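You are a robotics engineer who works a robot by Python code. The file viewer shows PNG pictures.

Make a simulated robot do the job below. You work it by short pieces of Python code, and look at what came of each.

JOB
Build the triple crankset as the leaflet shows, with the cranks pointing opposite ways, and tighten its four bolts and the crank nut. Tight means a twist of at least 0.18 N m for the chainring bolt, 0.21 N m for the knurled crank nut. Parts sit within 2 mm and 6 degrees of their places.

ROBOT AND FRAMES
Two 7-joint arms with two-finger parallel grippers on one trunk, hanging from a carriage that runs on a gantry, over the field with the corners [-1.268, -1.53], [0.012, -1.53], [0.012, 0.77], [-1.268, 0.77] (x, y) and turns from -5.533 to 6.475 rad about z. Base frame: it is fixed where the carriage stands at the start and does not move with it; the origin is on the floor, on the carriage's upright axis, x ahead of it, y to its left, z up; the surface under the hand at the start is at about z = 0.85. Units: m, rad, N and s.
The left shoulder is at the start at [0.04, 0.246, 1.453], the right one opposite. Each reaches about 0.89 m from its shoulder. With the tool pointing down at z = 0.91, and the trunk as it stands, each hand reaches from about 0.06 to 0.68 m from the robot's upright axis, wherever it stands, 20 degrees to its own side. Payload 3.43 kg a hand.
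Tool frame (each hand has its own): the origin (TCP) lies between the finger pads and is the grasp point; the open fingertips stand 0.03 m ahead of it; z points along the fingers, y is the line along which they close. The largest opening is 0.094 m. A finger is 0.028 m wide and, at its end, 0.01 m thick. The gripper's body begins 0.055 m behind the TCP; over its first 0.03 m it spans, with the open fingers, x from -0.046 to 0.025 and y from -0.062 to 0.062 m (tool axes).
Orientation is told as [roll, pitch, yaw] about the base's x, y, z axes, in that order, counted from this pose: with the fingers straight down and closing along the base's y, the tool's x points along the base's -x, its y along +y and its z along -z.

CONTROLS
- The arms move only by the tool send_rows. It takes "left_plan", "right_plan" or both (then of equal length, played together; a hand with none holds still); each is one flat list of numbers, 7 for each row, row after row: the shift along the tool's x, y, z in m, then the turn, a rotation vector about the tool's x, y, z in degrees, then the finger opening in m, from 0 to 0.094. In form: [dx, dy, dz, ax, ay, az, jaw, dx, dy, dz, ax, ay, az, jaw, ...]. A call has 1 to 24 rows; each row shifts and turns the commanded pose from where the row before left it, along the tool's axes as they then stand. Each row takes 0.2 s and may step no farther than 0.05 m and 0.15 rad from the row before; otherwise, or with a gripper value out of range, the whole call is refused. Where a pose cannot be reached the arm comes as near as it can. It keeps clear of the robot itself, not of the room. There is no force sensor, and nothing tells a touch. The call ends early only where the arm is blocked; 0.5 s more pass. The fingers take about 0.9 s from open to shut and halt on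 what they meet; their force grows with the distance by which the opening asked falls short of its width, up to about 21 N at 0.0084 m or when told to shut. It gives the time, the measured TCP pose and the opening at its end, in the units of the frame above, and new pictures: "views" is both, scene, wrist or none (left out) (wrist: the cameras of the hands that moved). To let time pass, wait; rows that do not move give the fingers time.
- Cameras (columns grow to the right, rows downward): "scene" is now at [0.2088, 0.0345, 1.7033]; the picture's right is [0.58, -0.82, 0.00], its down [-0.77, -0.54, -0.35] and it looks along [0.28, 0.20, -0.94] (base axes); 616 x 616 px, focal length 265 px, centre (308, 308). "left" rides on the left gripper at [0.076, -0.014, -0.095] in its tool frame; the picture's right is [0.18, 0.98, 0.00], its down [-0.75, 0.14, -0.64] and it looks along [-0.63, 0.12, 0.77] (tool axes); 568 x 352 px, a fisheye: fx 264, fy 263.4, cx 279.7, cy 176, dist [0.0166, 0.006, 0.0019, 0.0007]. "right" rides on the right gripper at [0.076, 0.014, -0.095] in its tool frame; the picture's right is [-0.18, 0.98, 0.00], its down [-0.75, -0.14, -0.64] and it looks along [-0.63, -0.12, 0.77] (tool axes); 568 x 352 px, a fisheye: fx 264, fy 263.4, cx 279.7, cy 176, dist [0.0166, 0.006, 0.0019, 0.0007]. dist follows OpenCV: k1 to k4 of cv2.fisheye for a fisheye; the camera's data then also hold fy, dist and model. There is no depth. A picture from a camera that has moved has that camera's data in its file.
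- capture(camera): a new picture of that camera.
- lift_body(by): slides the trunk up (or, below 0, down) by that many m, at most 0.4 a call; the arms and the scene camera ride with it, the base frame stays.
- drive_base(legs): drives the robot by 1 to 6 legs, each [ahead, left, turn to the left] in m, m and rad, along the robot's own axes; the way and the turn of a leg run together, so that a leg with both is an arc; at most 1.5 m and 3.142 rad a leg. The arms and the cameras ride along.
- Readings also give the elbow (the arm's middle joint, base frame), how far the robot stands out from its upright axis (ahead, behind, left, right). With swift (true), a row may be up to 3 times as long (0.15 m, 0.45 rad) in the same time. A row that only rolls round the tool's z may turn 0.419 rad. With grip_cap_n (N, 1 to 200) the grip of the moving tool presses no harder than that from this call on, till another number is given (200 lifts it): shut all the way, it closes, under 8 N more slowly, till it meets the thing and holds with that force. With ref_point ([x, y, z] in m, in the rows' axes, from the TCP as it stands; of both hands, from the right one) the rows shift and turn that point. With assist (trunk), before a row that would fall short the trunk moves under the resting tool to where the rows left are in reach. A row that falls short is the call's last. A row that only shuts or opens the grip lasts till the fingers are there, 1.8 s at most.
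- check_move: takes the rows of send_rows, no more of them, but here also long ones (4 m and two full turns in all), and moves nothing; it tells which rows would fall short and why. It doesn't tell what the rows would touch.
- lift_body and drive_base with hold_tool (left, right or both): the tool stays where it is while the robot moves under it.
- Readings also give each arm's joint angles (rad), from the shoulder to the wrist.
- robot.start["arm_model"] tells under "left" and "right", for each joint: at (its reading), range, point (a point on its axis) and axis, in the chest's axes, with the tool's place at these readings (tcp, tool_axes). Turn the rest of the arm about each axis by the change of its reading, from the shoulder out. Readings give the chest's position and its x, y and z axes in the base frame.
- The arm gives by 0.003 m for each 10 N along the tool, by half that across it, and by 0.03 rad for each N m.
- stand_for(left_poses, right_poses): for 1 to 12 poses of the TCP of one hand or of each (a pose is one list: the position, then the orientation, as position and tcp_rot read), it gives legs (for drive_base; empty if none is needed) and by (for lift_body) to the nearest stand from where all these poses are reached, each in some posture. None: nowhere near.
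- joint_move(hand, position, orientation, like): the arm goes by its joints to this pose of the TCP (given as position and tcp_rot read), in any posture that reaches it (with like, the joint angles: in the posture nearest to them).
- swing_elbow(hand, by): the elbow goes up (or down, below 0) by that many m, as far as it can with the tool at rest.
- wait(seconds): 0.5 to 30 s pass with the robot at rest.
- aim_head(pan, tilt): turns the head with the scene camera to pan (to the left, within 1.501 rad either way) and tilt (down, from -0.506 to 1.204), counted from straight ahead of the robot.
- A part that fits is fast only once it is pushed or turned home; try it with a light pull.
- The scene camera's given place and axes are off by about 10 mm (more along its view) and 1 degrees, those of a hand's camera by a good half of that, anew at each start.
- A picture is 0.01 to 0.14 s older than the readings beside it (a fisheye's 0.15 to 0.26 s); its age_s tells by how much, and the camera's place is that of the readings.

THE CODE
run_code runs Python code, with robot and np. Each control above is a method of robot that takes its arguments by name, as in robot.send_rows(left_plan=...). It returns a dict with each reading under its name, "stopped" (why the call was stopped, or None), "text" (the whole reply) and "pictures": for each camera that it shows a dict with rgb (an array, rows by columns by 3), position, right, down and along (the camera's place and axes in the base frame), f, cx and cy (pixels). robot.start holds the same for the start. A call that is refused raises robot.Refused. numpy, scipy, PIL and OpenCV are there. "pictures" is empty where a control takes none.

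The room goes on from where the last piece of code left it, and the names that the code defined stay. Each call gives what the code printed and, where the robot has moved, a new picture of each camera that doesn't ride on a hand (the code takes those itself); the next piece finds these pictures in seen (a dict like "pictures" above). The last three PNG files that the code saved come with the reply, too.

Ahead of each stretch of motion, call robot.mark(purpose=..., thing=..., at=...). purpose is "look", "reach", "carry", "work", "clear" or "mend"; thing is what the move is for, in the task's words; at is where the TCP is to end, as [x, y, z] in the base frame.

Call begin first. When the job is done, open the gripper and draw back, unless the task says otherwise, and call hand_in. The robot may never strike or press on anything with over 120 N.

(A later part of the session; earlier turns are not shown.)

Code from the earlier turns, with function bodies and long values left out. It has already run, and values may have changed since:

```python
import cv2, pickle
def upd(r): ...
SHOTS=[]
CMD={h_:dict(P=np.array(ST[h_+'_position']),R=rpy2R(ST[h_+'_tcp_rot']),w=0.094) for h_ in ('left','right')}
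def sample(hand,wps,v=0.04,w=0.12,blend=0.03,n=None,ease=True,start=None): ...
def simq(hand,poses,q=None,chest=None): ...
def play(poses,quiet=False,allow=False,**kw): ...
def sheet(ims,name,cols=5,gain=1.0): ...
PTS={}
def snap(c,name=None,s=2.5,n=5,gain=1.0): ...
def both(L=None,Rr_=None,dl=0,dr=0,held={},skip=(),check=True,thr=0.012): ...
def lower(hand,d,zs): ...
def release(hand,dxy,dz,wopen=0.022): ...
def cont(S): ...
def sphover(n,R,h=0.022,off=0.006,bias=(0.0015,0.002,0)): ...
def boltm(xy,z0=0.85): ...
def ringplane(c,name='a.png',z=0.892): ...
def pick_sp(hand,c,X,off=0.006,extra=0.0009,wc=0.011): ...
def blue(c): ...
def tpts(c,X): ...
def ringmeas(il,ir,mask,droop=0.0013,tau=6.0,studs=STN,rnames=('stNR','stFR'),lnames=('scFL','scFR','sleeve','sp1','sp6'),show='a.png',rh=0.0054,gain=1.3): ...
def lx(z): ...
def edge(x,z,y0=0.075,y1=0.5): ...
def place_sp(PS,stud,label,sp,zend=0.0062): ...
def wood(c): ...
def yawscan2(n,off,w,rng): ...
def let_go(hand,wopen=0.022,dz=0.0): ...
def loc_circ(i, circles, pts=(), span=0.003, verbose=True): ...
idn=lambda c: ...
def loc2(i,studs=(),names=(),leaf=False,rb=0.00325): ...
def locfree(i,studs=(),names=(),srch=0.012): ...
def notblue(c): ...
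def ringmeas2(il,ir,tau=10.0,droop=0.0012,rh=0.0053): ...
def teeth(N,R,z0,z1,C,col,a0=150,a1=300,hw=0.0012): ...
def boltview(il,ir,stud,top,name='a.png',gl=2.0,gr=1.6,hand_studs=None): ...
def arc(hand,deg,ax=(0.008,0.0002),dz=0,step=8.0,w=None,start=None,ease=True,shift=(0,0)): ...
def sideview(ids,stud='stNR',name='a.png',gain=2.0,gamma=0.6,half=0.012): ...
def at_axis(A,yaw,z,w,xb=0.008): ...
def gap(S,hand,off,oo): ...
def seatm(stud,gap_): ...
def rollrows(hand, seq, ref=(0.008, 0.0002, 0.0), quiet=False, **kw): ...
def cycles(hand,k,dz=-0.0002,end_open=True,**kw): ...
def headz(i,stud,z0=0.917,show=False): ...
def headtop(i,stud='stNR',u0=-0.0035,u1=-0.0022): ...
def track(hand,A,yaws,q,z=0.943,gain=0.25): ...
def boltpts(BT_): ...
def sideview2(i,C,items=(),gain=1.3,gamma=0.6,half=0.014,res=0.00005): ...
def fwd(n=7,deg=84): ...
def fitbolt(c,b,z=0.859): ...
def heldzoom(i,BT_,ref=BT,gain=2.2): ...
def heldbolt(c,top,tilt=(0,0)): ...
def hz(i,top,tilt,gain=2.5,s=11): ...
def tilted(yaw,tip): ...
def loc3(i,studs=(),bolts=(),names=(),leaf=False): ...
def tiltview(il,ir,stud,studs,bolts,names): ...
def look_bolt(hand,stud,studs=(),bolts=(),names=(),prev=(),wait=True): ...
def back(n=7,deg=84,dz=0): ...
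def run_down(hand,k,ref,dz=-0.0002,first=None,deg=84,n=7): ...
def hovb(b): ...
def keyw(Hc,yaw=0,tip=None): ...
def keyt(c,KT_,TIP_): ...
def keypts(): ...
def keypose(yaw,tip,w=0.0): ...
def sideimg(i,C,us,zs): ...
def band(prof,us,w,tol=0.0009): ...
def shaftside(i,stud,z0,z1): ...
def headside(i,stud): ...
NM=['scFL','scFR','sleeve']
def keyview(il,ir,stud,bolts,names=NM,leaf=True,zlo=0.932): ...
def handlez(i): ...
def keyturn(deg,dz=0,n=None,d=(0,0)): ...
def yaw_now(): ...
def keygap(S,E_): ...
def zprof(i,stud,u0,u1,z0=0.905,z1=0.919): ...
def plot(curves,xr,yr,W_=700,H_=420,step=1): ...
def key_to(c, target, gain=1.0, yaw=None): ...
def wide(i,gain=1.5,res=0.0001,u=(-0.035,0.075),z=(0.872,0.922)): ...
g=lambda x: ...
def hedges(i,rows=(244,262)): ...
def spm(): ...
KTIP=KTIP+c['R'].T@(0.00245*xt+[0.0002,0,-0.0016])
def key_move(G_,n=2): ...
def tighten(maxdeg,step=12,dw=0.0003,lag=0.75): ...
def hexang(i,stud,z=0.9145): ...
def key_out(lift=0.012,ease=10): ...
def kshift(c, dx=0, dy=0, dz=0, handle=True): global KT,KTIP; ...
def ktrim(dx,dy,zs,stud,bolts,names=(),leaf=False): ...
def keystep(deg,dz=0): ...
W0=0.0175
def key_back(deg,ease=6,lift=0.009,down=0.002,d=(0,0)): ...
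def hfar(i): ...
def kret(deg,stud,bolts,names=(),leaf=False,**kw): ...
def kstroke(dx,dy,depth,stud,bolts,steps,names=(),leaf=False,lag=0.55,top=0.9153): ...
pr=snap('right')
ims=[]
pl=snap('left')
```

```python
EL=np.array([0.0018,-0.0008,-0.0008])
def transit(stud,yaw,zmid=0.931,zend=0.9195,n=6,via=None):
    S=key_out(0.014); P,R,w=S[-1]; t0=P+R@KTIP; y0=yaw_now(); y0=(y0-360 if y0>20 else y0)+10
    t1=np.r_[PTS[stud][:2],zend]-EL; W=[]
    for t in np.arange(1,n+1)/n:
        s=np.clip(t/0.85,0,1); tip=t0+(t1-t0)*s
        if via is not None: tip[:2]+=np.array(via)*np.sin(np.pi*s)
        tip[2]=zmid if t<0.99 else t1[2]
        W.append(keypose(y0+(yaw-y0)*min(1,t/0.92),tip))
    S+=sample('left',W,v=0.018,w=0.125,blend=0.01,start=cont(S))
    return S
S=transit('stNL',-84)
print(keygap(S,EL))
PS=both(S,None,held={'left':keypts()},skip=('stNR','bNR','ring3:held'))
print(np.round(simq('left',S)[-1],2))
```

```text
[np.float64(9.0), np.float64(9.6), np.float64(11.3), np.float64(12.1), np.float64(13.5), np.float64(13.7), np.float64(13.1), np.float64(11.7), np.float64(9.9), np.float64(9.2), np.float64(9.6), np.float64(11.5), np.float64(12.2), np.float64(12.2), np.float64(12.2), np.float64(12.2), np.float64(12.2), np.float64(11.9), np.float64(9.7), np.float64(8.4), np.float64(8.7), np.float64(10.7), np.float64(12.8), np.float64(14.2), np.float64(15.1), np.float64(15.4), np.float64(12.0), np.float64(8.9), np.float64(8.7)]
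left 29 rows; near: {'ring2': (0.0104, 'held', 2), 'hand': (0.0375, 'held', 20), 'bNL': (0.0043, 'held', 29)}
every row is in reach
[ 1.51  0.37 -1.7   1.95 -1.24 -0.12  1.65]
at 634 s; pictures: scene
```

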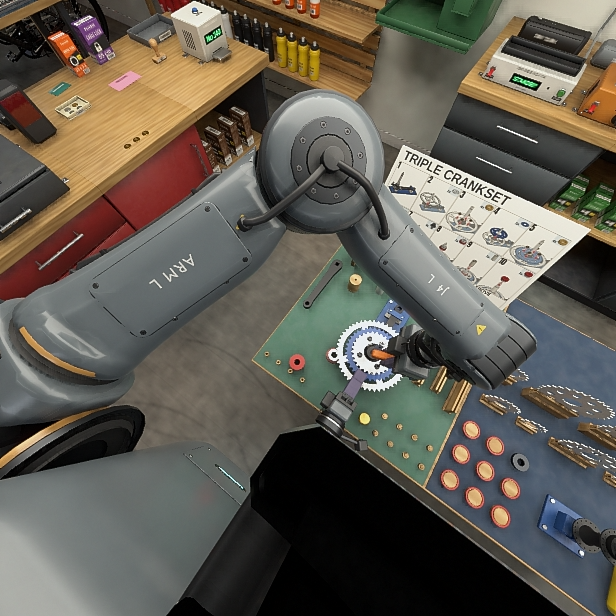

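```python
for st_ in ('stNL','stFL'):
    ys=list(range(-60,-85,-4))+list(range(-190,-216,-4)) if st_=='stNL' else list(range(-150,-170,-4))+list(range(-280,-305,-4))
    print(st_,[(y,float(keygap([keypose(y,np.r_[PTS[st_][:2],0.911])],np.zeros(3))[0])) for y in ys])
S=transit('stNL',-86); PS=both(S,None,held={'left':keypts()},skip=('stNR','bNR','ring3:held'),check=False)
robot.mark(purpose='carry',thing='hex key',at=list(np.round(S[-1][0],4)))
play(PS); upd(robot.wait(seconds=0.5)); pl=snap('left'); pr=snap('right'); print(hfar(pl['id']))
c,d=keyview(pl['id'],pr['id'],'stNL',['stNR'],NM,True)
```

```text
stNL [(-60, -3.0), (-64, -0.7), (-68, 1.9), (-72, 4.4), (-76, 6.5), (-80, 8.7), (-84, 8.2), (-190, 8.7), (-194, 6.5), (-198, 4.4), (-202, 1.9), (-206, -0.7), (-210, -3.0), (-214, -1.9)]
stFL [(-150, -2.9), (-154, -0.5), (-158, 2.0), (-162, 4.5), (-166, 6.7), (-280, 8.6), (-284, 6.5), (-288, 4.4), (-292, 1.8), (-296, -0.7), (-300, -3.0), (-304, -1.8)]
left 29 rows; near: {'ring2': (0.0104, 'held', 2), 'hand': (0.0375, 'held', 20), 'bNL': (0.0043, 'held', 29)}
left t 640.8 P [0.3902, 0.3131, 1.0504] w 0.0175 err mm [ 1.6 -0.3  0.8] deg [0.17 0.16 0.18] q [1.545, 0.358, -1.742, 1.934, -1.203, -0.093, 1.62] cz 1.373
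shot 256 left
shot 257 right
[143.81, 279.08]
loc 256 18 rms 0.15 max 0.30 flNR d [ 0.3 -0.1  0.  -0.2  0.6  1.6] true-cmd [ 1.5 -0.8  0.4] [2.8 4.2 1.4]
{'scFL': [0.28, 0.07], 'scFR': [0.17, 0.21], 'sleeve': [-0.03, 0.06], 'flNR': [-0.26, 0.15]}
socket - tip [ 0.79 -0.41 -5.21] lean [-0.24  0.16] w 0.0175
loc 257 25 rms 0.10 max 0.16 L41 d [-1.2  0.1 -1.4 -0.6  0.8  0.2] true-cmd [-0.3  3.5  0.9] [ 3.4 -0.4  0.9]
{}
side: shaft u at socket 4.29 slope -6.82 deg width 4.57 | head u -0.98 (w 9.2) | model shaft u -0.79 slope 0.27 [ 0.52 -0.85]
at 641 s; pictures: scene, a.png
```

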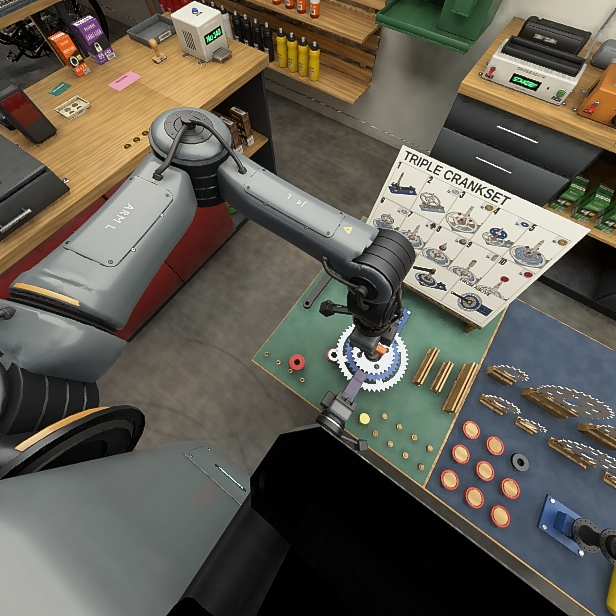

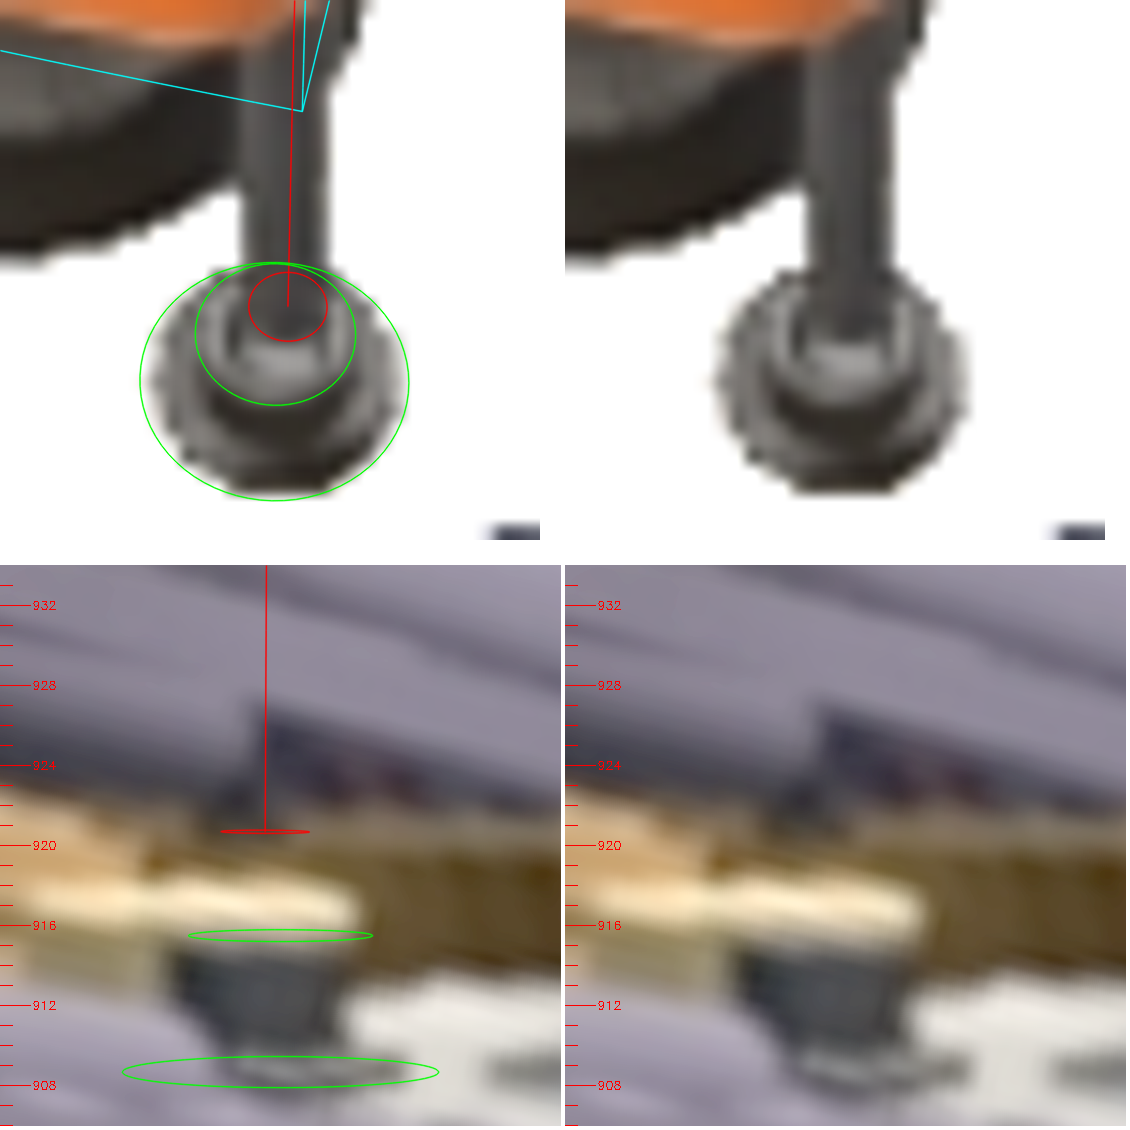

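```python
ims=[cv2.resize(SHOTS[i]['rgb'][100:352,150:420],None,fx=2.5,fy=2.5,interpolation=cv2.INTER_CUBIC) for i in (252,256)]
sheet(ims,'a.png',2)
```

```text
at 641 s; pictures: a.png
```

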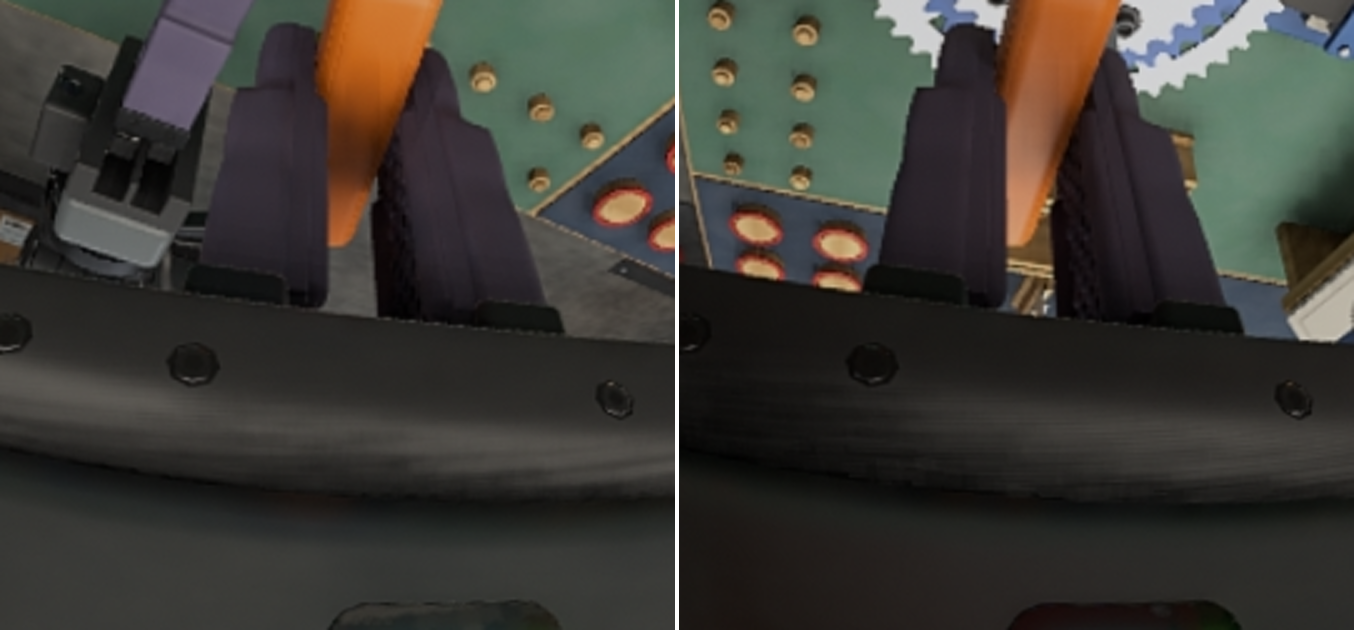

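```python
robot.mark(purpose='work',thing='chainring bolt',at=list(np.round(CMD['left']['P']+[0.0004,-0.0003,-0.009],4)))
kstroke(0.4,-0.3,9.0,'stNL',['stNR'],(57,56),NM,True,lag=0.6)
```

```text
shot 258 left
loc 258 18 rms 0.16 max 0.34 flNR d [-0.1 -0.2 -0.8  1.2  1.5  0.2] true-cmd [ 1.3 -1.   1.6] [2.1 4.1 0.9]
{'scFL': [0.16, 0.16], 'scFR': [0.25, 0.14], 'sleeve': [-0.01, 0.12], 'flNR': [-0.34, 0.03]}
socket - tip [0.67 0.24 2.65] lean [-0.24  0.12] w 0.0175
yaw -143 t 644.5 w 17.5 err [ 1.2 -0.8  1.5] [0.18 0.27 0.2 ] J2,5,7 [0.255, -1.185, 0.583]
yaw -199 t 646.3 w 17.5 err [ 2.7 -0.8  1.6] [ 0.23  0.58 -0.02] J2,5,7 [0.045, -1.194, -0.335]
at 646 s; pictures: scene, a.png
```

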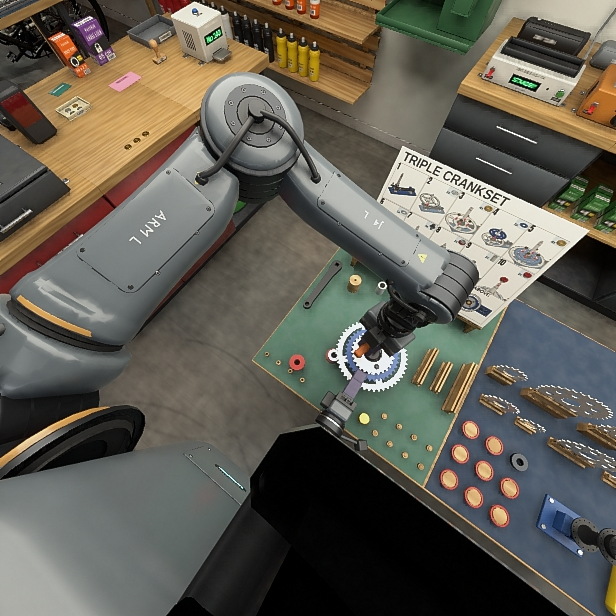

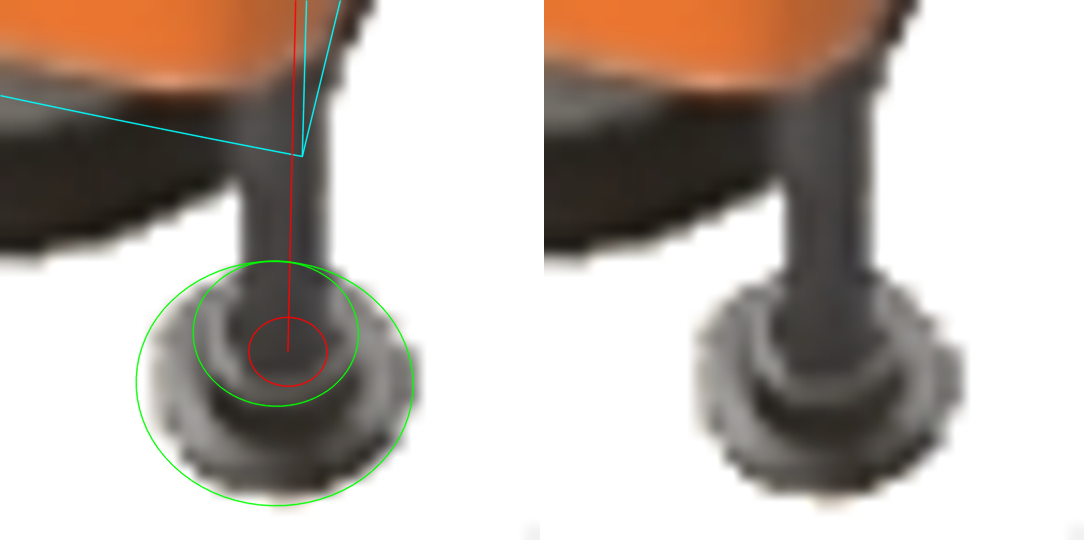

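```python
def kret1(deg,stud,bolts,names=(),leaf=False,**kw):
    play({'left':key_back(deg,**kw)}); upd(robot.wait(seconds=0.5)); pl=snap('left'); print('handle ends',hfar(pl['id']))
    return keyview(pl['id'],None,stud,bolts,names,leaf)
c,d=kret1(124,'stNL',['stNR','stNL'],NM,True)
```

```text
left t 650.3 P [0.39, 0.3136, 1.0475] w 0.0175 err mm [1.3 0.5 0.7] deg [ 0.07 -0.01  0.05] q [1.522, 0.356, -1.724, 1.95, -1.225, -0.157, 1.822] cz 1.3745
shot 259 left
handle ends [150.89, 279.03]
loc 259 16 rms 0.14 max 0.37 scFL d [ 0.2 -0.8 -0.6  0.4  1.4 -1. ] true-cmd [ 1.4 -0.8  0.3] [ 1.7  1.5 -1.7]
{'scFL': [0.34, 0.14], 'scFR': [0.22, -0.09], 'sleeve': [0.05, -0.03], 'flNR': [-0.15, 0.18], 'flNL': [0.08, -0.03]}
socket - tip [ 0.15  0.04 -2.33] lean [-0.09  0.1 ] w 0.0175
at 651 s; pictures: scene, a.png
```

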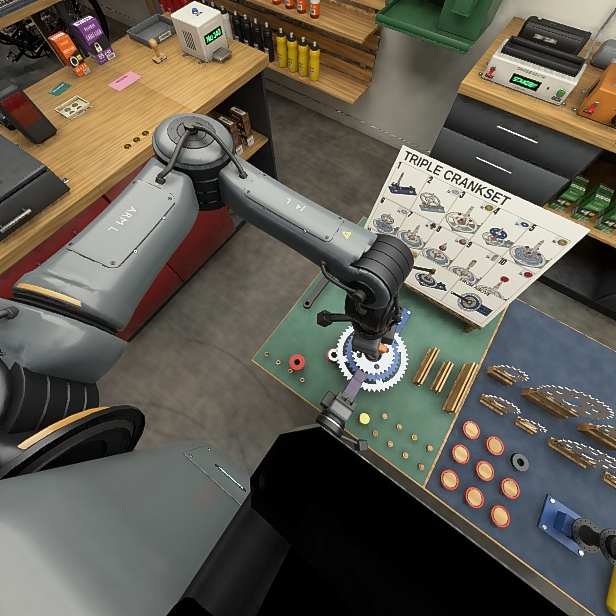

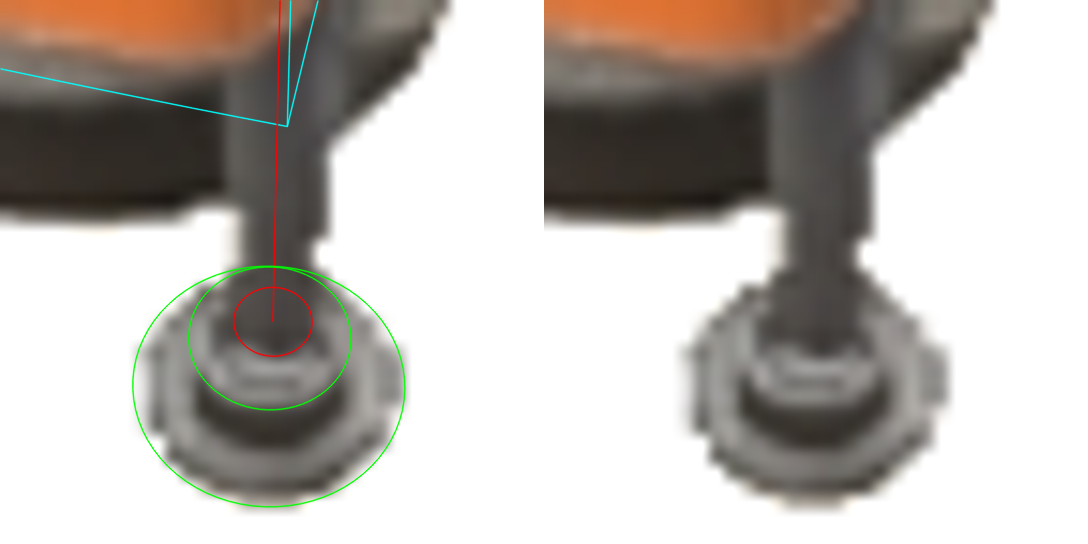

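```python
kstroke(0.2,0.0,6.5,'stNL',['stNR','stNL'],(62,62),NM,True,lag=0.6)
```

```text
shot 260 left
loc 260 15 rms 0.15 max 0.39 scFL d [ 0.5 -0.8  0.2  0.   0.3 -0.8] true-cmd [ 1.9 -0.4  0.9] [-1.   2.7 -2. ]
{'scFL': [0.35, 0.17], 'scFR': [0.12, 0.14], 'sleeve': [0.04, -0.0], 'flNR': [-0.29, 0.14], 'flNL': [0.11, -0.0]}
socket - tip [-0.35  0.03  3.57] lean [-0.15 -0.06] w 0.0175
yaw -137 t 654.2 w 17.5 err [ 1.5 -0.4  2.3] [0.08 0.37 0.1 ] J2,5,7 [0.272, -1.19, 0.681]
yaw -199 t 656.1 w 17.5 err [ 2.4 -0.2  1.2] [ 0.1   0.2  -0.08] J2,5,7 [0.051, -1.194, -0.332]
at 656 s; pictures: scene, a.png
```

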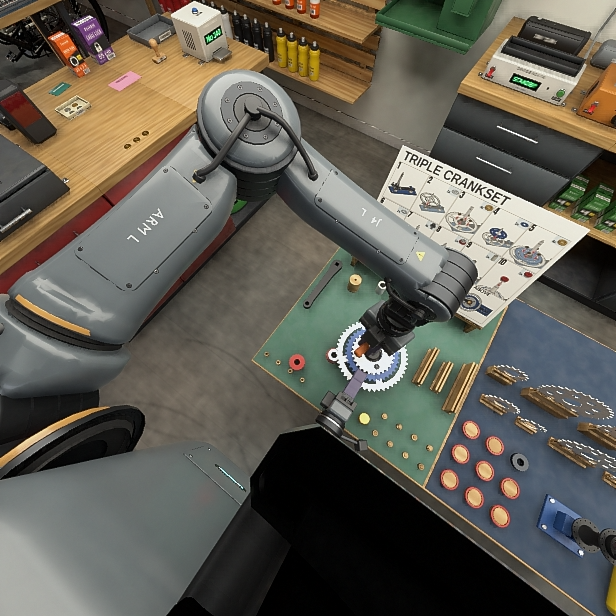

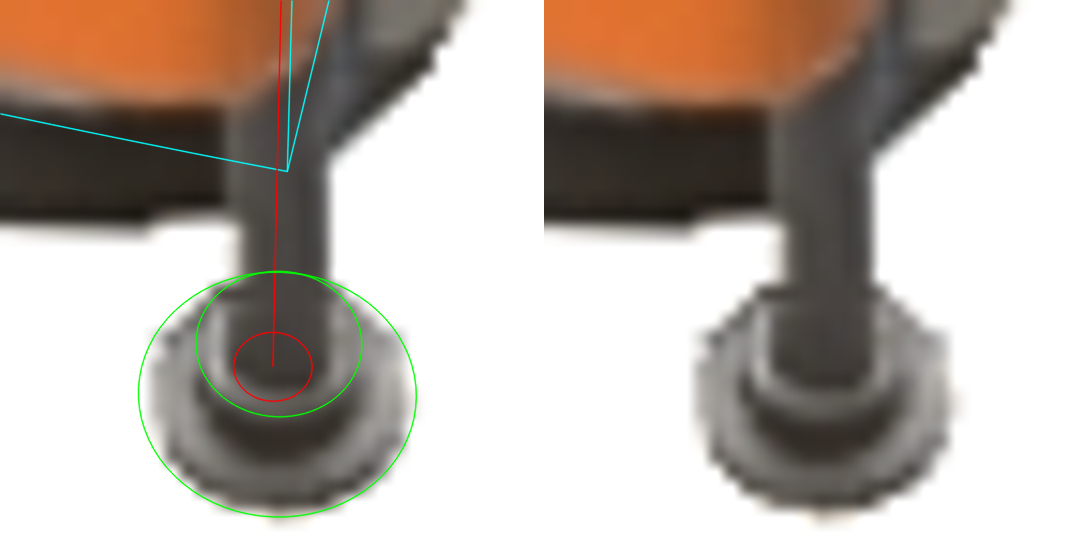

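```python
c,d=kret1(124,'stNL',['stNR','stNL'],NM,True)
```

```text
left t 660.1 P [0.3904, 0.3126, 1.0472] w 0.0175 err mm [ 1.5 -0.5  0.7] deg [-0.07  0.3   0.15] q [1.534, 0.356, -1.742, 1.948, -1.21, -0.147, 1.822] cz 1.3744
shot 261 left
handle ends [150.41, 279.19]
loc 261 16 rms 0.15 max 0.41 scFL d [ 0.4  0.2 -0.3  0.3  0.8  0.8] true-cmd [ 2.3 -1.2  0.2] [ 0.3  5.5 -0.1]
{'scFL': [0.39, 0.13], 'scFR': [0.27, 0.06], 'sleeve': [-0.03, 0.03], 'flNR': [-0.19, 0.11], 'flNL': [0.07, -0.01]}
socket - tip [-0.37  0.63 -1.88] lean [-0.32  0.02] w 0.0175
at 661 s; pictures: scene, a.png
```

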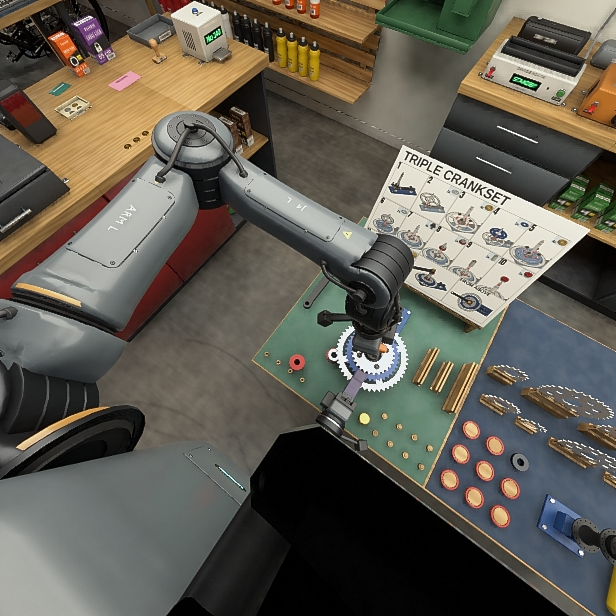

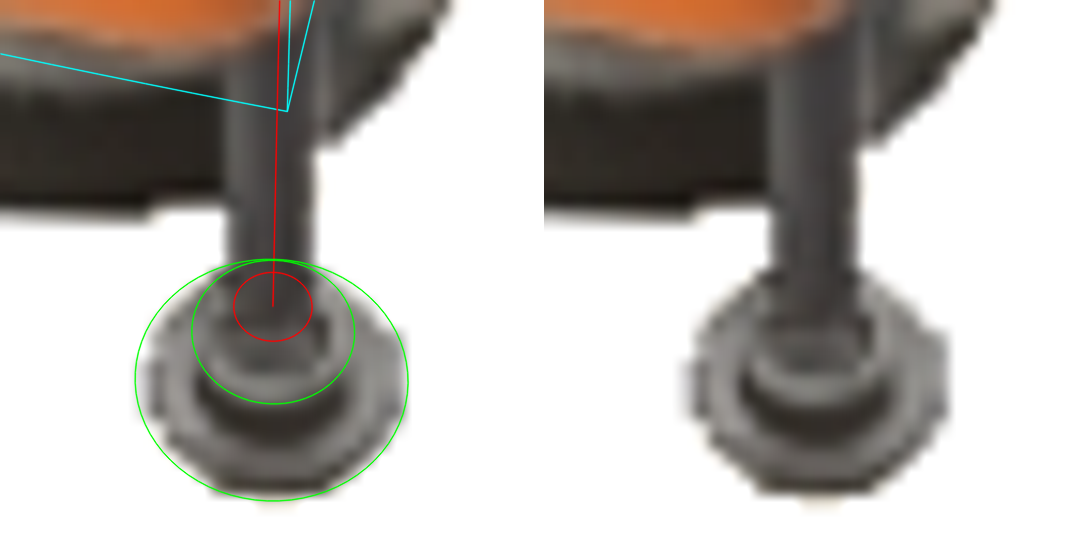

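```python
kstroke(-0.25,0.45,6.2,'stNL',['stNR','stNL'],(50,42,32),NM,True,lag=0.6)
```

```text
shot 262 left
loc 262 14 rms 0.16 max 0.38 scFL d [ 1.  -1.1 -0.3 -1.1  1.2  0.1] true-cmd [ 1.8 -0.4  1.1] [ 2.1  6.  -1.1]
{'scFL': [0.34, 0.17], 'scFR': [0.09, 0.27], 'sleeve': [-0.01, 0.0], 'flNR': [-0.19, 0.15], 'flNL': [0.13, 0.07]}
socket - tip [ 0.46 -0.8   3.43] lean [-0.35  0.12] w 0.0175
yaw -125 t 663.7 w 17.5 err [ 2.5 -0.8  0.3] [0.2  0.17 0.08] J2,5,7 [0.302, -1.183, 0.895]
yaw -167 t 665.1 w 17.5 err [ 2.1 -0.9  1.7] [-0.07  0.21  0.26] J2,5,7 [0.173, -1.183, 0.188]
yaw -199 t 666.5 w 17.5 err [ 1.6 -1.  -0.1] [ 0.15 -0.18  0.17] J2,5,7 [0.054, -1.196, -0.321]
at 666 s; pictures: scene, a.png
```

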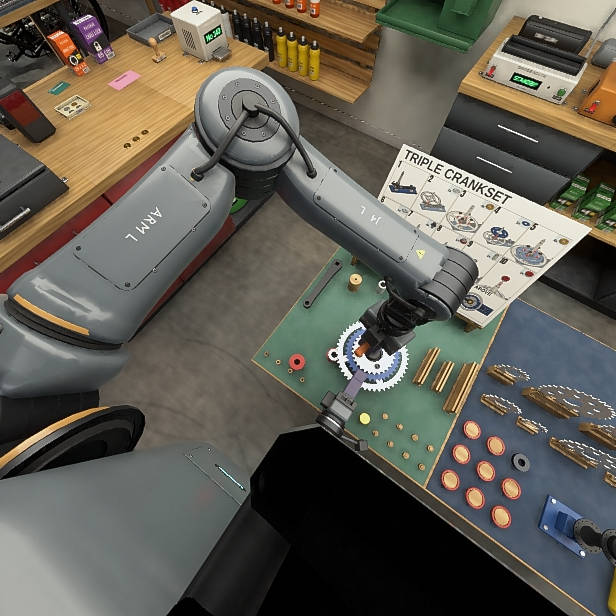

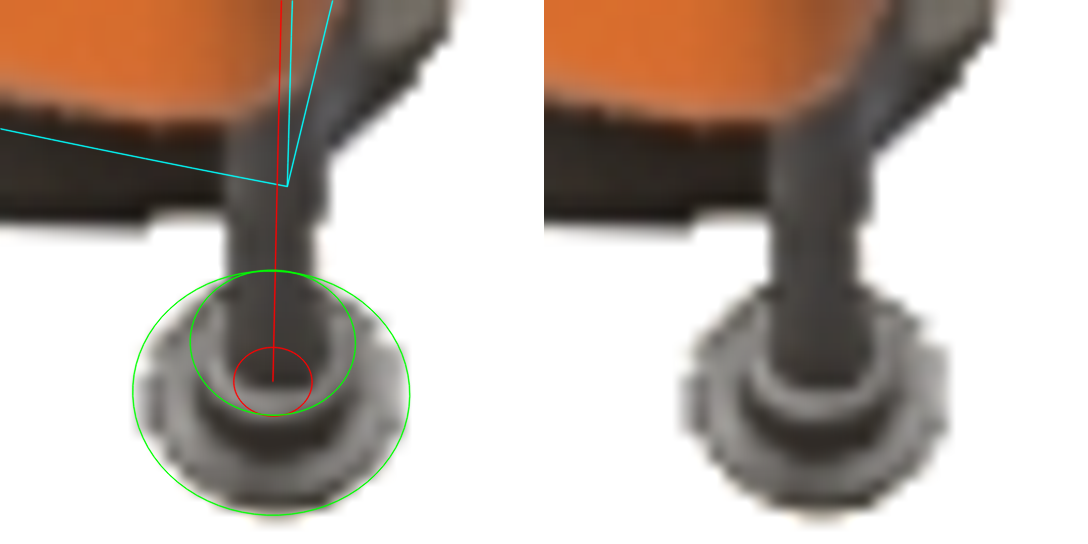

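```python
c,d=kret1(124,'stNL',['stNR','stNL'],NM,True,ease=8)
```

```text
left t 670.4 P [0.3911, 0.3126, 1.0464] w 0.0175 err mm [ 2.5 -0.9 -0.1] deg [0.18 0.02 0.45] q [1.525, 0.353, -1.733, 1.946, -1.222, -0.159, 1.829] cz 1.374
shot 263 left
handle ends [150.67, 279.22]
loc 263 15 rms 0.17 max 0.44 scFL d [ 0.7 -0.6 -0.3  0.1  0.7  0.1] true-cmd [ 2.2 -1.6 -0. ] [4.9 0.9 6. ]
{'scFL': [0.42, 0.14], 'scFR': [0.34, 0.09], 'sleeve': [0.01, 0.0], 'flNR': [-0.21, 0.06], 'flNL': [0.13, 0.1]}
socket - tip [-0.63 -0.   -1.66] lean [-0.05  0.29] w 0.0175
at 671 s; pictures: scene, a.png
```

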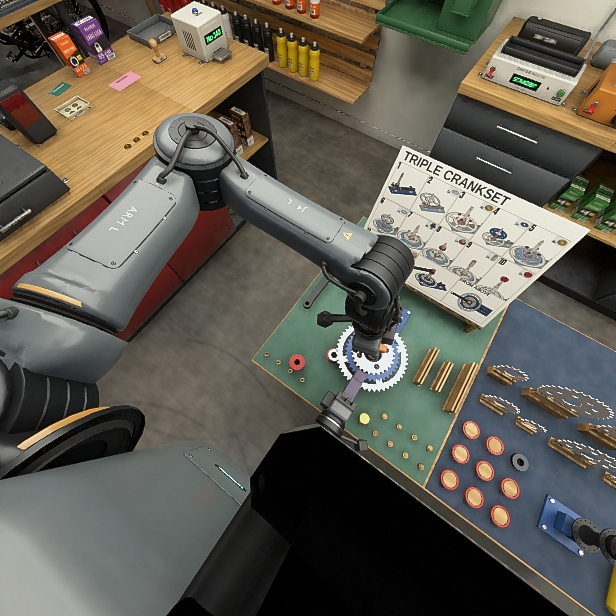

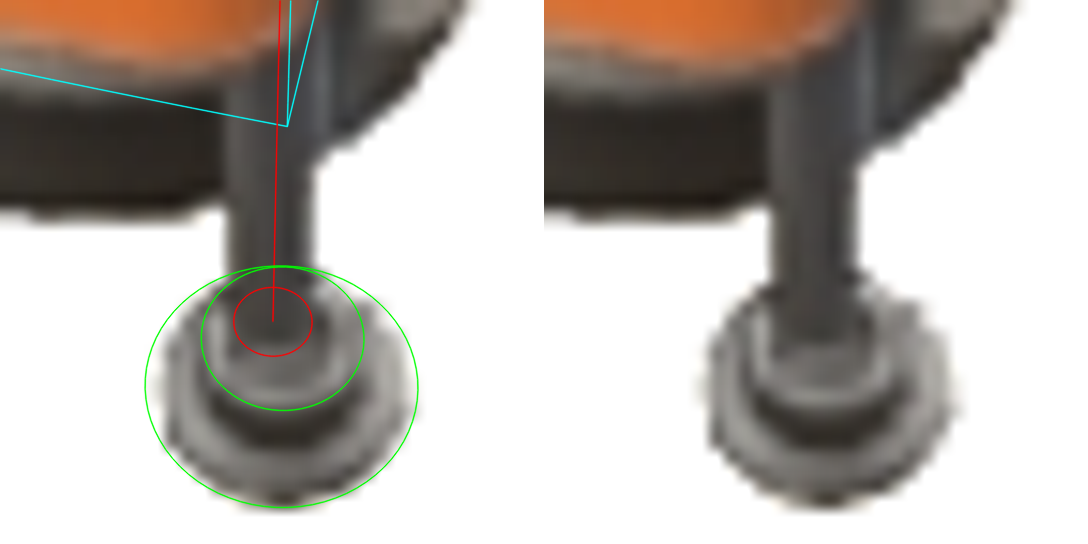

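```python
def ktight(dx,dy,depth,stud,bolts,steps,names=(),leaf=False,lag=0.58):
    play({'left':lower('left',(dx/1000,dy/1000),[-0.0005,-0.4*depth/1000,-0.75*depth/1000,-depth/1000])},quiet=True)
    upd(robot.wait(seconds=0.5)); pl=snap('left'); c,d=keyview(pl['id'],None,stud,bolts,names,leaf)
    if np.linalg.norm(d[:2])>0.0011: print('off centre, no turn'); return
    tot=0; L=[]
    for k,s in enumerate(steps):
        w_,ye,e=keystep(s,-0.0008 if k==0 else 0); tot+=s; L.append((tot,ye))
        est=np.mean([y+0.005*(tot-t) for t,y in L[-4:]]); print('   est %.2f'%est)
        if w_>W0+0.0004 or (est>lag and len(L)>=2) or ye>0.85 or np.linalg.norm(e[:2])>5: break
ktight(-0.3,0.0,6.2,'stNL',['stNR','stNL'],(25,17,17,17,16,16,16),NM,True)
```

```text
shot 264 left
loc 264 15 rms 0.16 max 0.36 scFR d [ 1.4 -1.2  0.3 -0.3  0.1  0.6] true-cmd [ 2.7 -1.2  2.8] [4.9 4.9 4.6]
{'scFL': [0.31, 0.14], 'scFR': [0.32, 0.18], 'sleeve': [0.02, 0.06], 'flNR': [-0.07, 0.07], 'flNL': [0.02, 0.18]}
socket - tip [-0.29 -0.42  1.75] lean [-0.29  0.28] w 0.0175
yaw -100 t 673.4 w 17.5 err [ 3.3 -0.1  4.8] [0.19 0.4  0.2 ] J2,5,7 [0.347, -1.192, 1.342]
   est 0.20
yaw -117 t 674.2 w 17.5 err [ 2.2 -0.6  3.3] [-0.01  0.48  0.3 ] J2,5,7 [0.318, -1.157, 1.042]
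   est 0.29
yaw -134 t 674.9 w 17.5 err [2.1 0.4 1.6] [-0.02  0.14  0.18] J2,5,7 [0.278, -1.162, 0.745]
   est 0.31
yaw -151 t 675.8 w 17.5 err [1.8 0.5 1.7] [-0.08  0.21  0.35] J2,5,7 [0.229, -1.173, 0.454]
   est 0.38
yaw -167 t 676.6 w 17.5 err [1.4 0.8 1.7] [-0.09  0.03  0.27] J2,5,7 [0.175, -1.185, 0.187]
   est 0.40
yaw -183 t 677.4 w 17.5 err [3.1 0.  1.6] [0.17 0.56 0.28] J2,5,7 [0.11, -1.197, -0.08]
   est 0.39
yaw -199 t 678.2 w 17.5 err [ 3.1 -0.2  1.3] [0.14 0.67 0.41] J2,5,7 [0.045, -1.178, -0.321]
   est 0.45
at 678 s; pictures: scene, a.png
```

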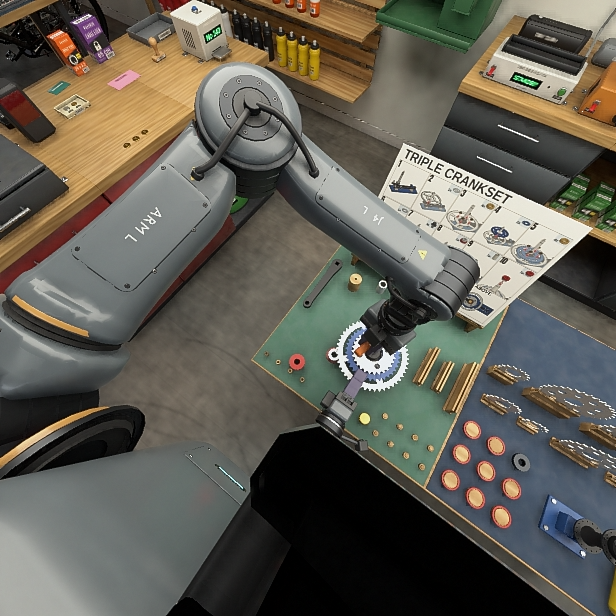

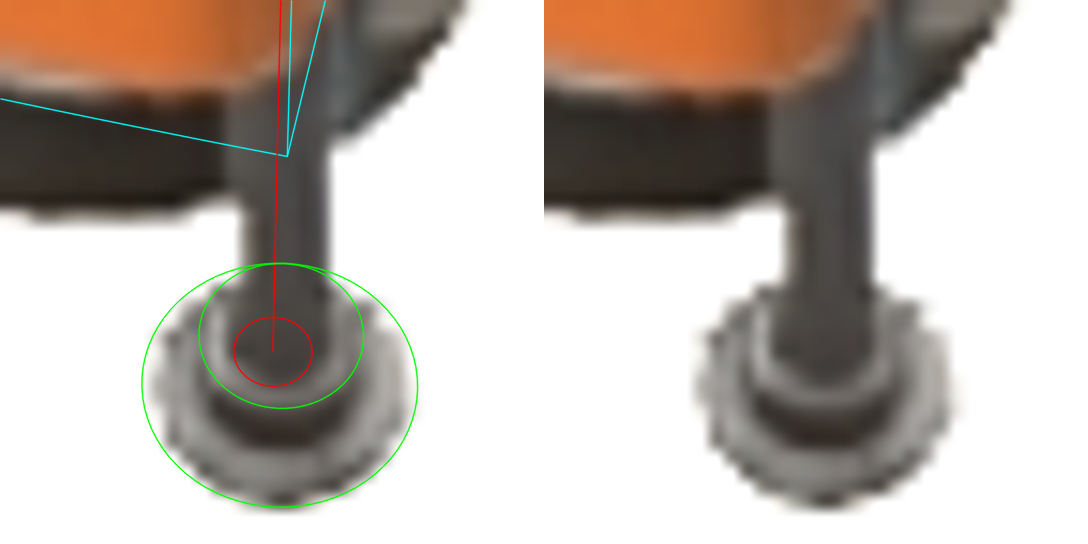

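```python
c,d=kret1(71,'stNL',['stNR','stNL','stFR'],(),False,ease=10)
```

```text
left t 680.9 P [0.3931, 0.313, 1.046] w 0.0175 err mm [ 3.1 -0.2 -0.5] deg [ 0.39  0.02 -0.01] q [1.621, 0.293, -1.817, 1.819, -1.183, 0.129, 0.862] cz 1.3671
shot 265 left
handle ends [152.1, 279.7]
loc 265 2 rms 0.07 max 0.07 flNL d [ 0.3 -0.7  0.2 -0.6 -0.3 -0.2] true-cmd [ 3.  -1.7  0.4] [ 5.7  0.2 -1.4]
{'flNL': [0.07, -0.0], 'flFR': [-0.02, 0.07]}
socket - tip [-1.25  0.01 -2.1 ] lean [-0.01  0.33] w 0.0175
at 681 s; pictures: scene, a.png
```

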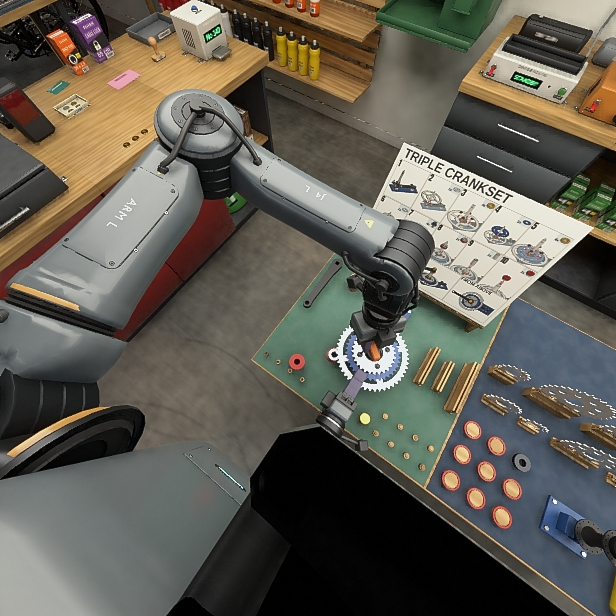

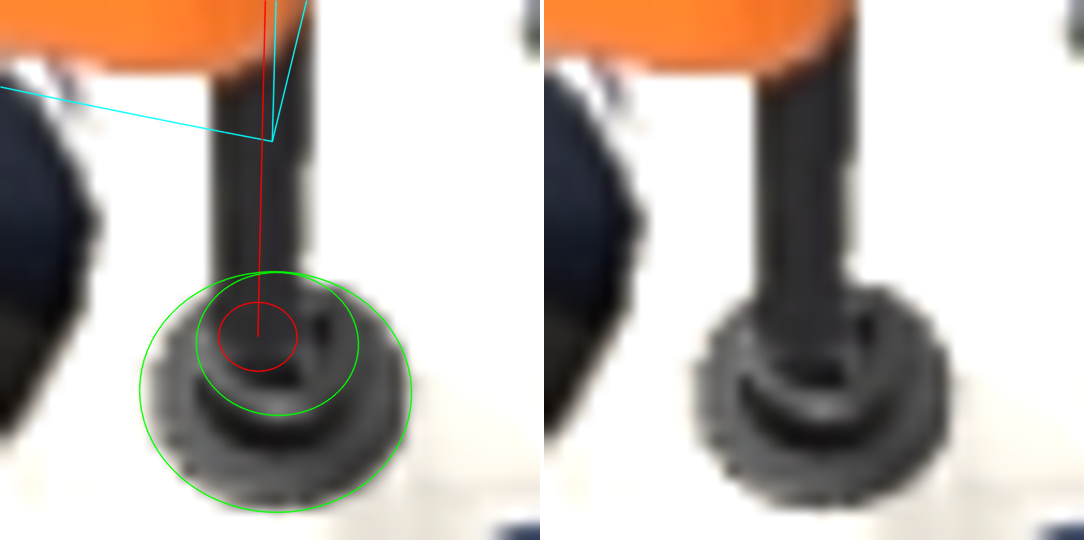

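```python
pr=snap('right'); c,d=keyview(265,pr['id'],'stNL',['stNR','stNL','stFR'],(),False)
```

```text
shot 266 right
loc 265 2 rms 0.07 max 0.07 flNL d [ 0.3 -0.7  0.2 -0.6 -0.3 -0.2] true-cmd [ 3.  -1.7  0.4] [ 5.7  0.2 -1.4]
{'flNL': [0.07, -0.0], 'flFR': [-0.02, 0.07]}
socket - tip [-1.25  0.01 -2.1 ] lean [-0.01  0.33] w 0.0175
loc 266 25 rms 0.10 max 0.17 L41 d [-1.1  0.  -1.4 -1.4  0.5 -0.2] true-cmd [-0.4  3.4  1. ] [ 3.6 -0.2  1.1]
{}
side: shaft u at socket 2.17 slope -2.68 deg width 4.82 | head u -1.03 (w 9.3) | model shaft u 0.65 slope 0.29 [ 0.52 -0.85]
at 681 s; pictures: a.png
```

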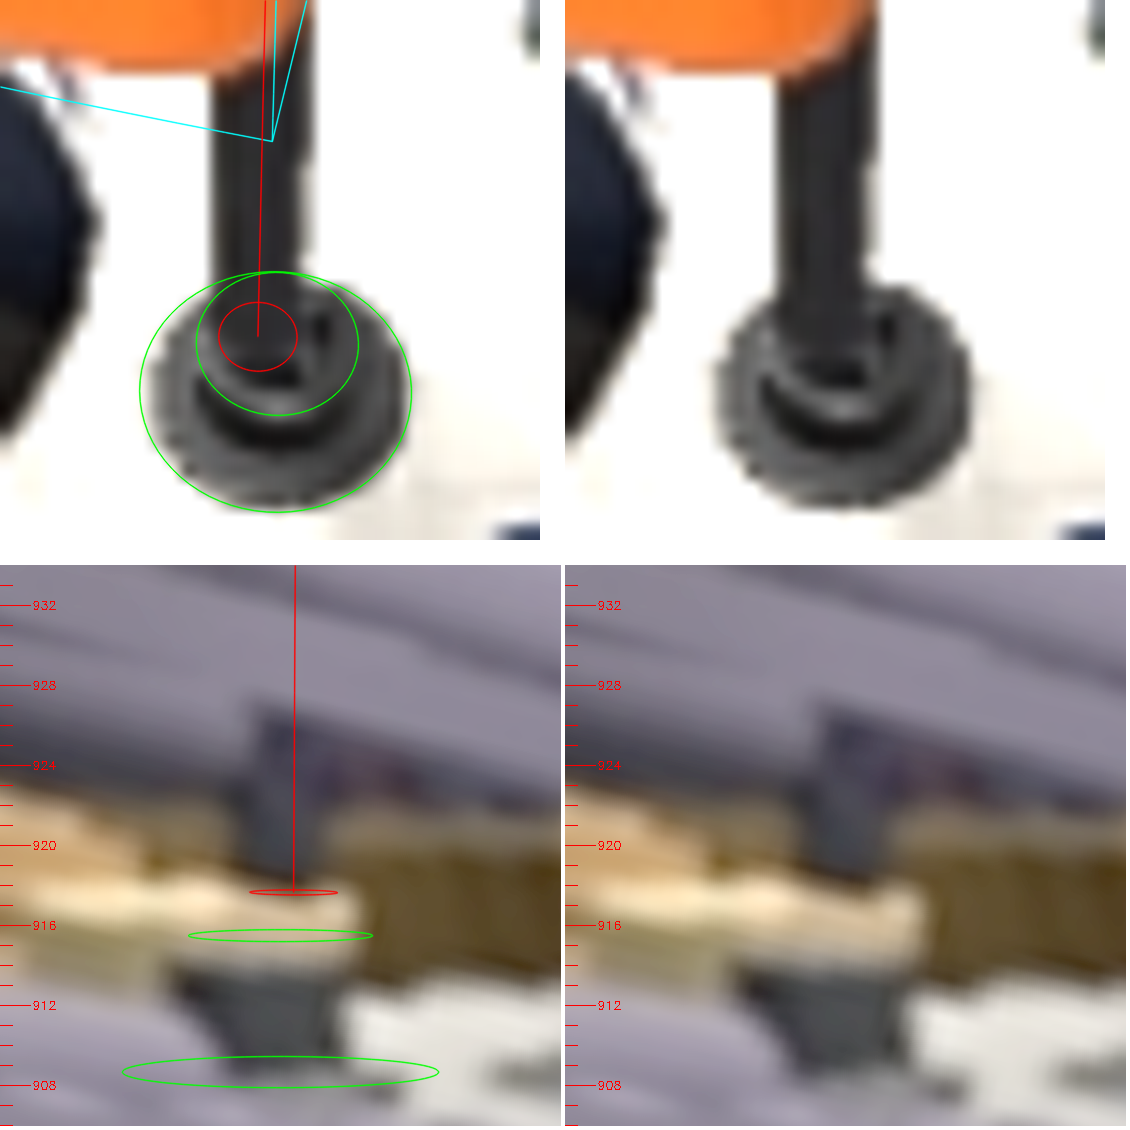

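```python
kshift(c,0,0,0.5)
ktight(-0.9,0.2,7.0,'stNL',['stNR','stNL','stFR'],(22,13,12,12,12),(),False,lag=0.6)
```

```text
shot 267 left
loc 267 2 rms 0.09 max 0.10 flNL d [ 0.2 -0.5 -0.  -0.4 -0.1 -0.2] true-cmd [ 4.  -2.4  4.7] [2.4 0.4 4.5]
{'flNL': [0.1, 0.02], 'flFR': [-0.07, 0.01]}
socket - tip [-1.28  0.91  0.11] lean [-0.03  0.14] w 0.0175
off centre, no turn
at 683 s; pictures: scene, a.png
```

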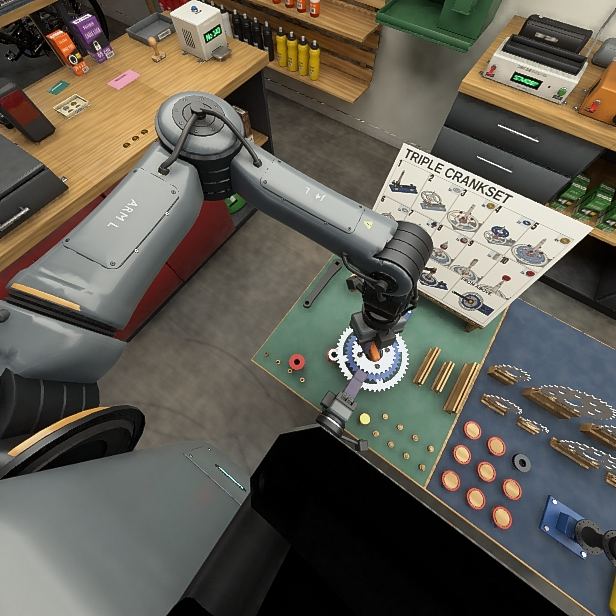

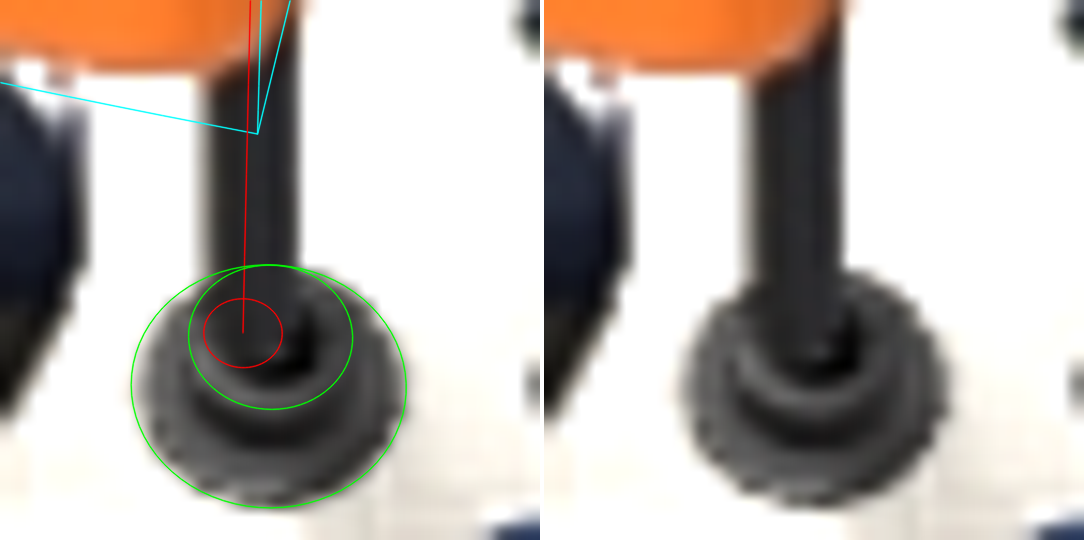

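```python
robot.mark(purpose='mend',thing='hex key',at=list(np.round(CMD['left']['P']+[-0.001,0.0007,0.0055],4)))
c0=CMD['left']
play({'left':[(c0['P']+[0,0,0.004],c0['R'],0.0),(c0['P']+[-0.0011,0.0007,0.0055],c0['R'],0.0)]})
upd(robot.wait(seconds=0.5)); pl=snap('left'); pr=snap('right'); print(hfar(pl['id']))
c,d=keyview(pl['id'],pr['id'],'stNL',['stNR','stNL','stFR'],(),False)
```

```text
left t 683.8 P [0.3907, 0.3126, 1.0461] w 0.0175 err mm [ 2.7 -1.5  1.1] deg [0.16 0.2  0.22] q [1.618, 0.3, -1.813, 1.827, -1.183, 0.124, 0.867] cz 1.367
shot 268 left
shot 269 right
[152.32, 279.63]
loc 268 3 rms 2.08 max 3.58 flNR d [ 1.4 -0.6  0.3 -0.6 -1.   0.1] true-cmd [ 3.  -2.2  1.5] [2.8 2.1 4.2]
{'flNR': [-2.87, 2.14], 'flNL': [0.2, 0.01], 'flFR': [0.2, -0.15]}
socket - tip [ 1.05 -0.06 -2.18] lean [-0.12  0.16] w 0.0175
loc 269 25 rms 0.10 max 0.18 L41 d [-1.2  0.  -1.3 -1.2  0.5 -0.2] true-cmd [-0.4  3.4  1.1] [ 3.7 -0.2  1.1]
{}
side: shaft u at socket 4.27 slope -6.74 deg width 4.80 | head u -1.03 (w 9.1) | model shaft u -0.61 slope 0.20 [ 0.52 -0.85]
at 684 s; pictures: scene, a.png
```

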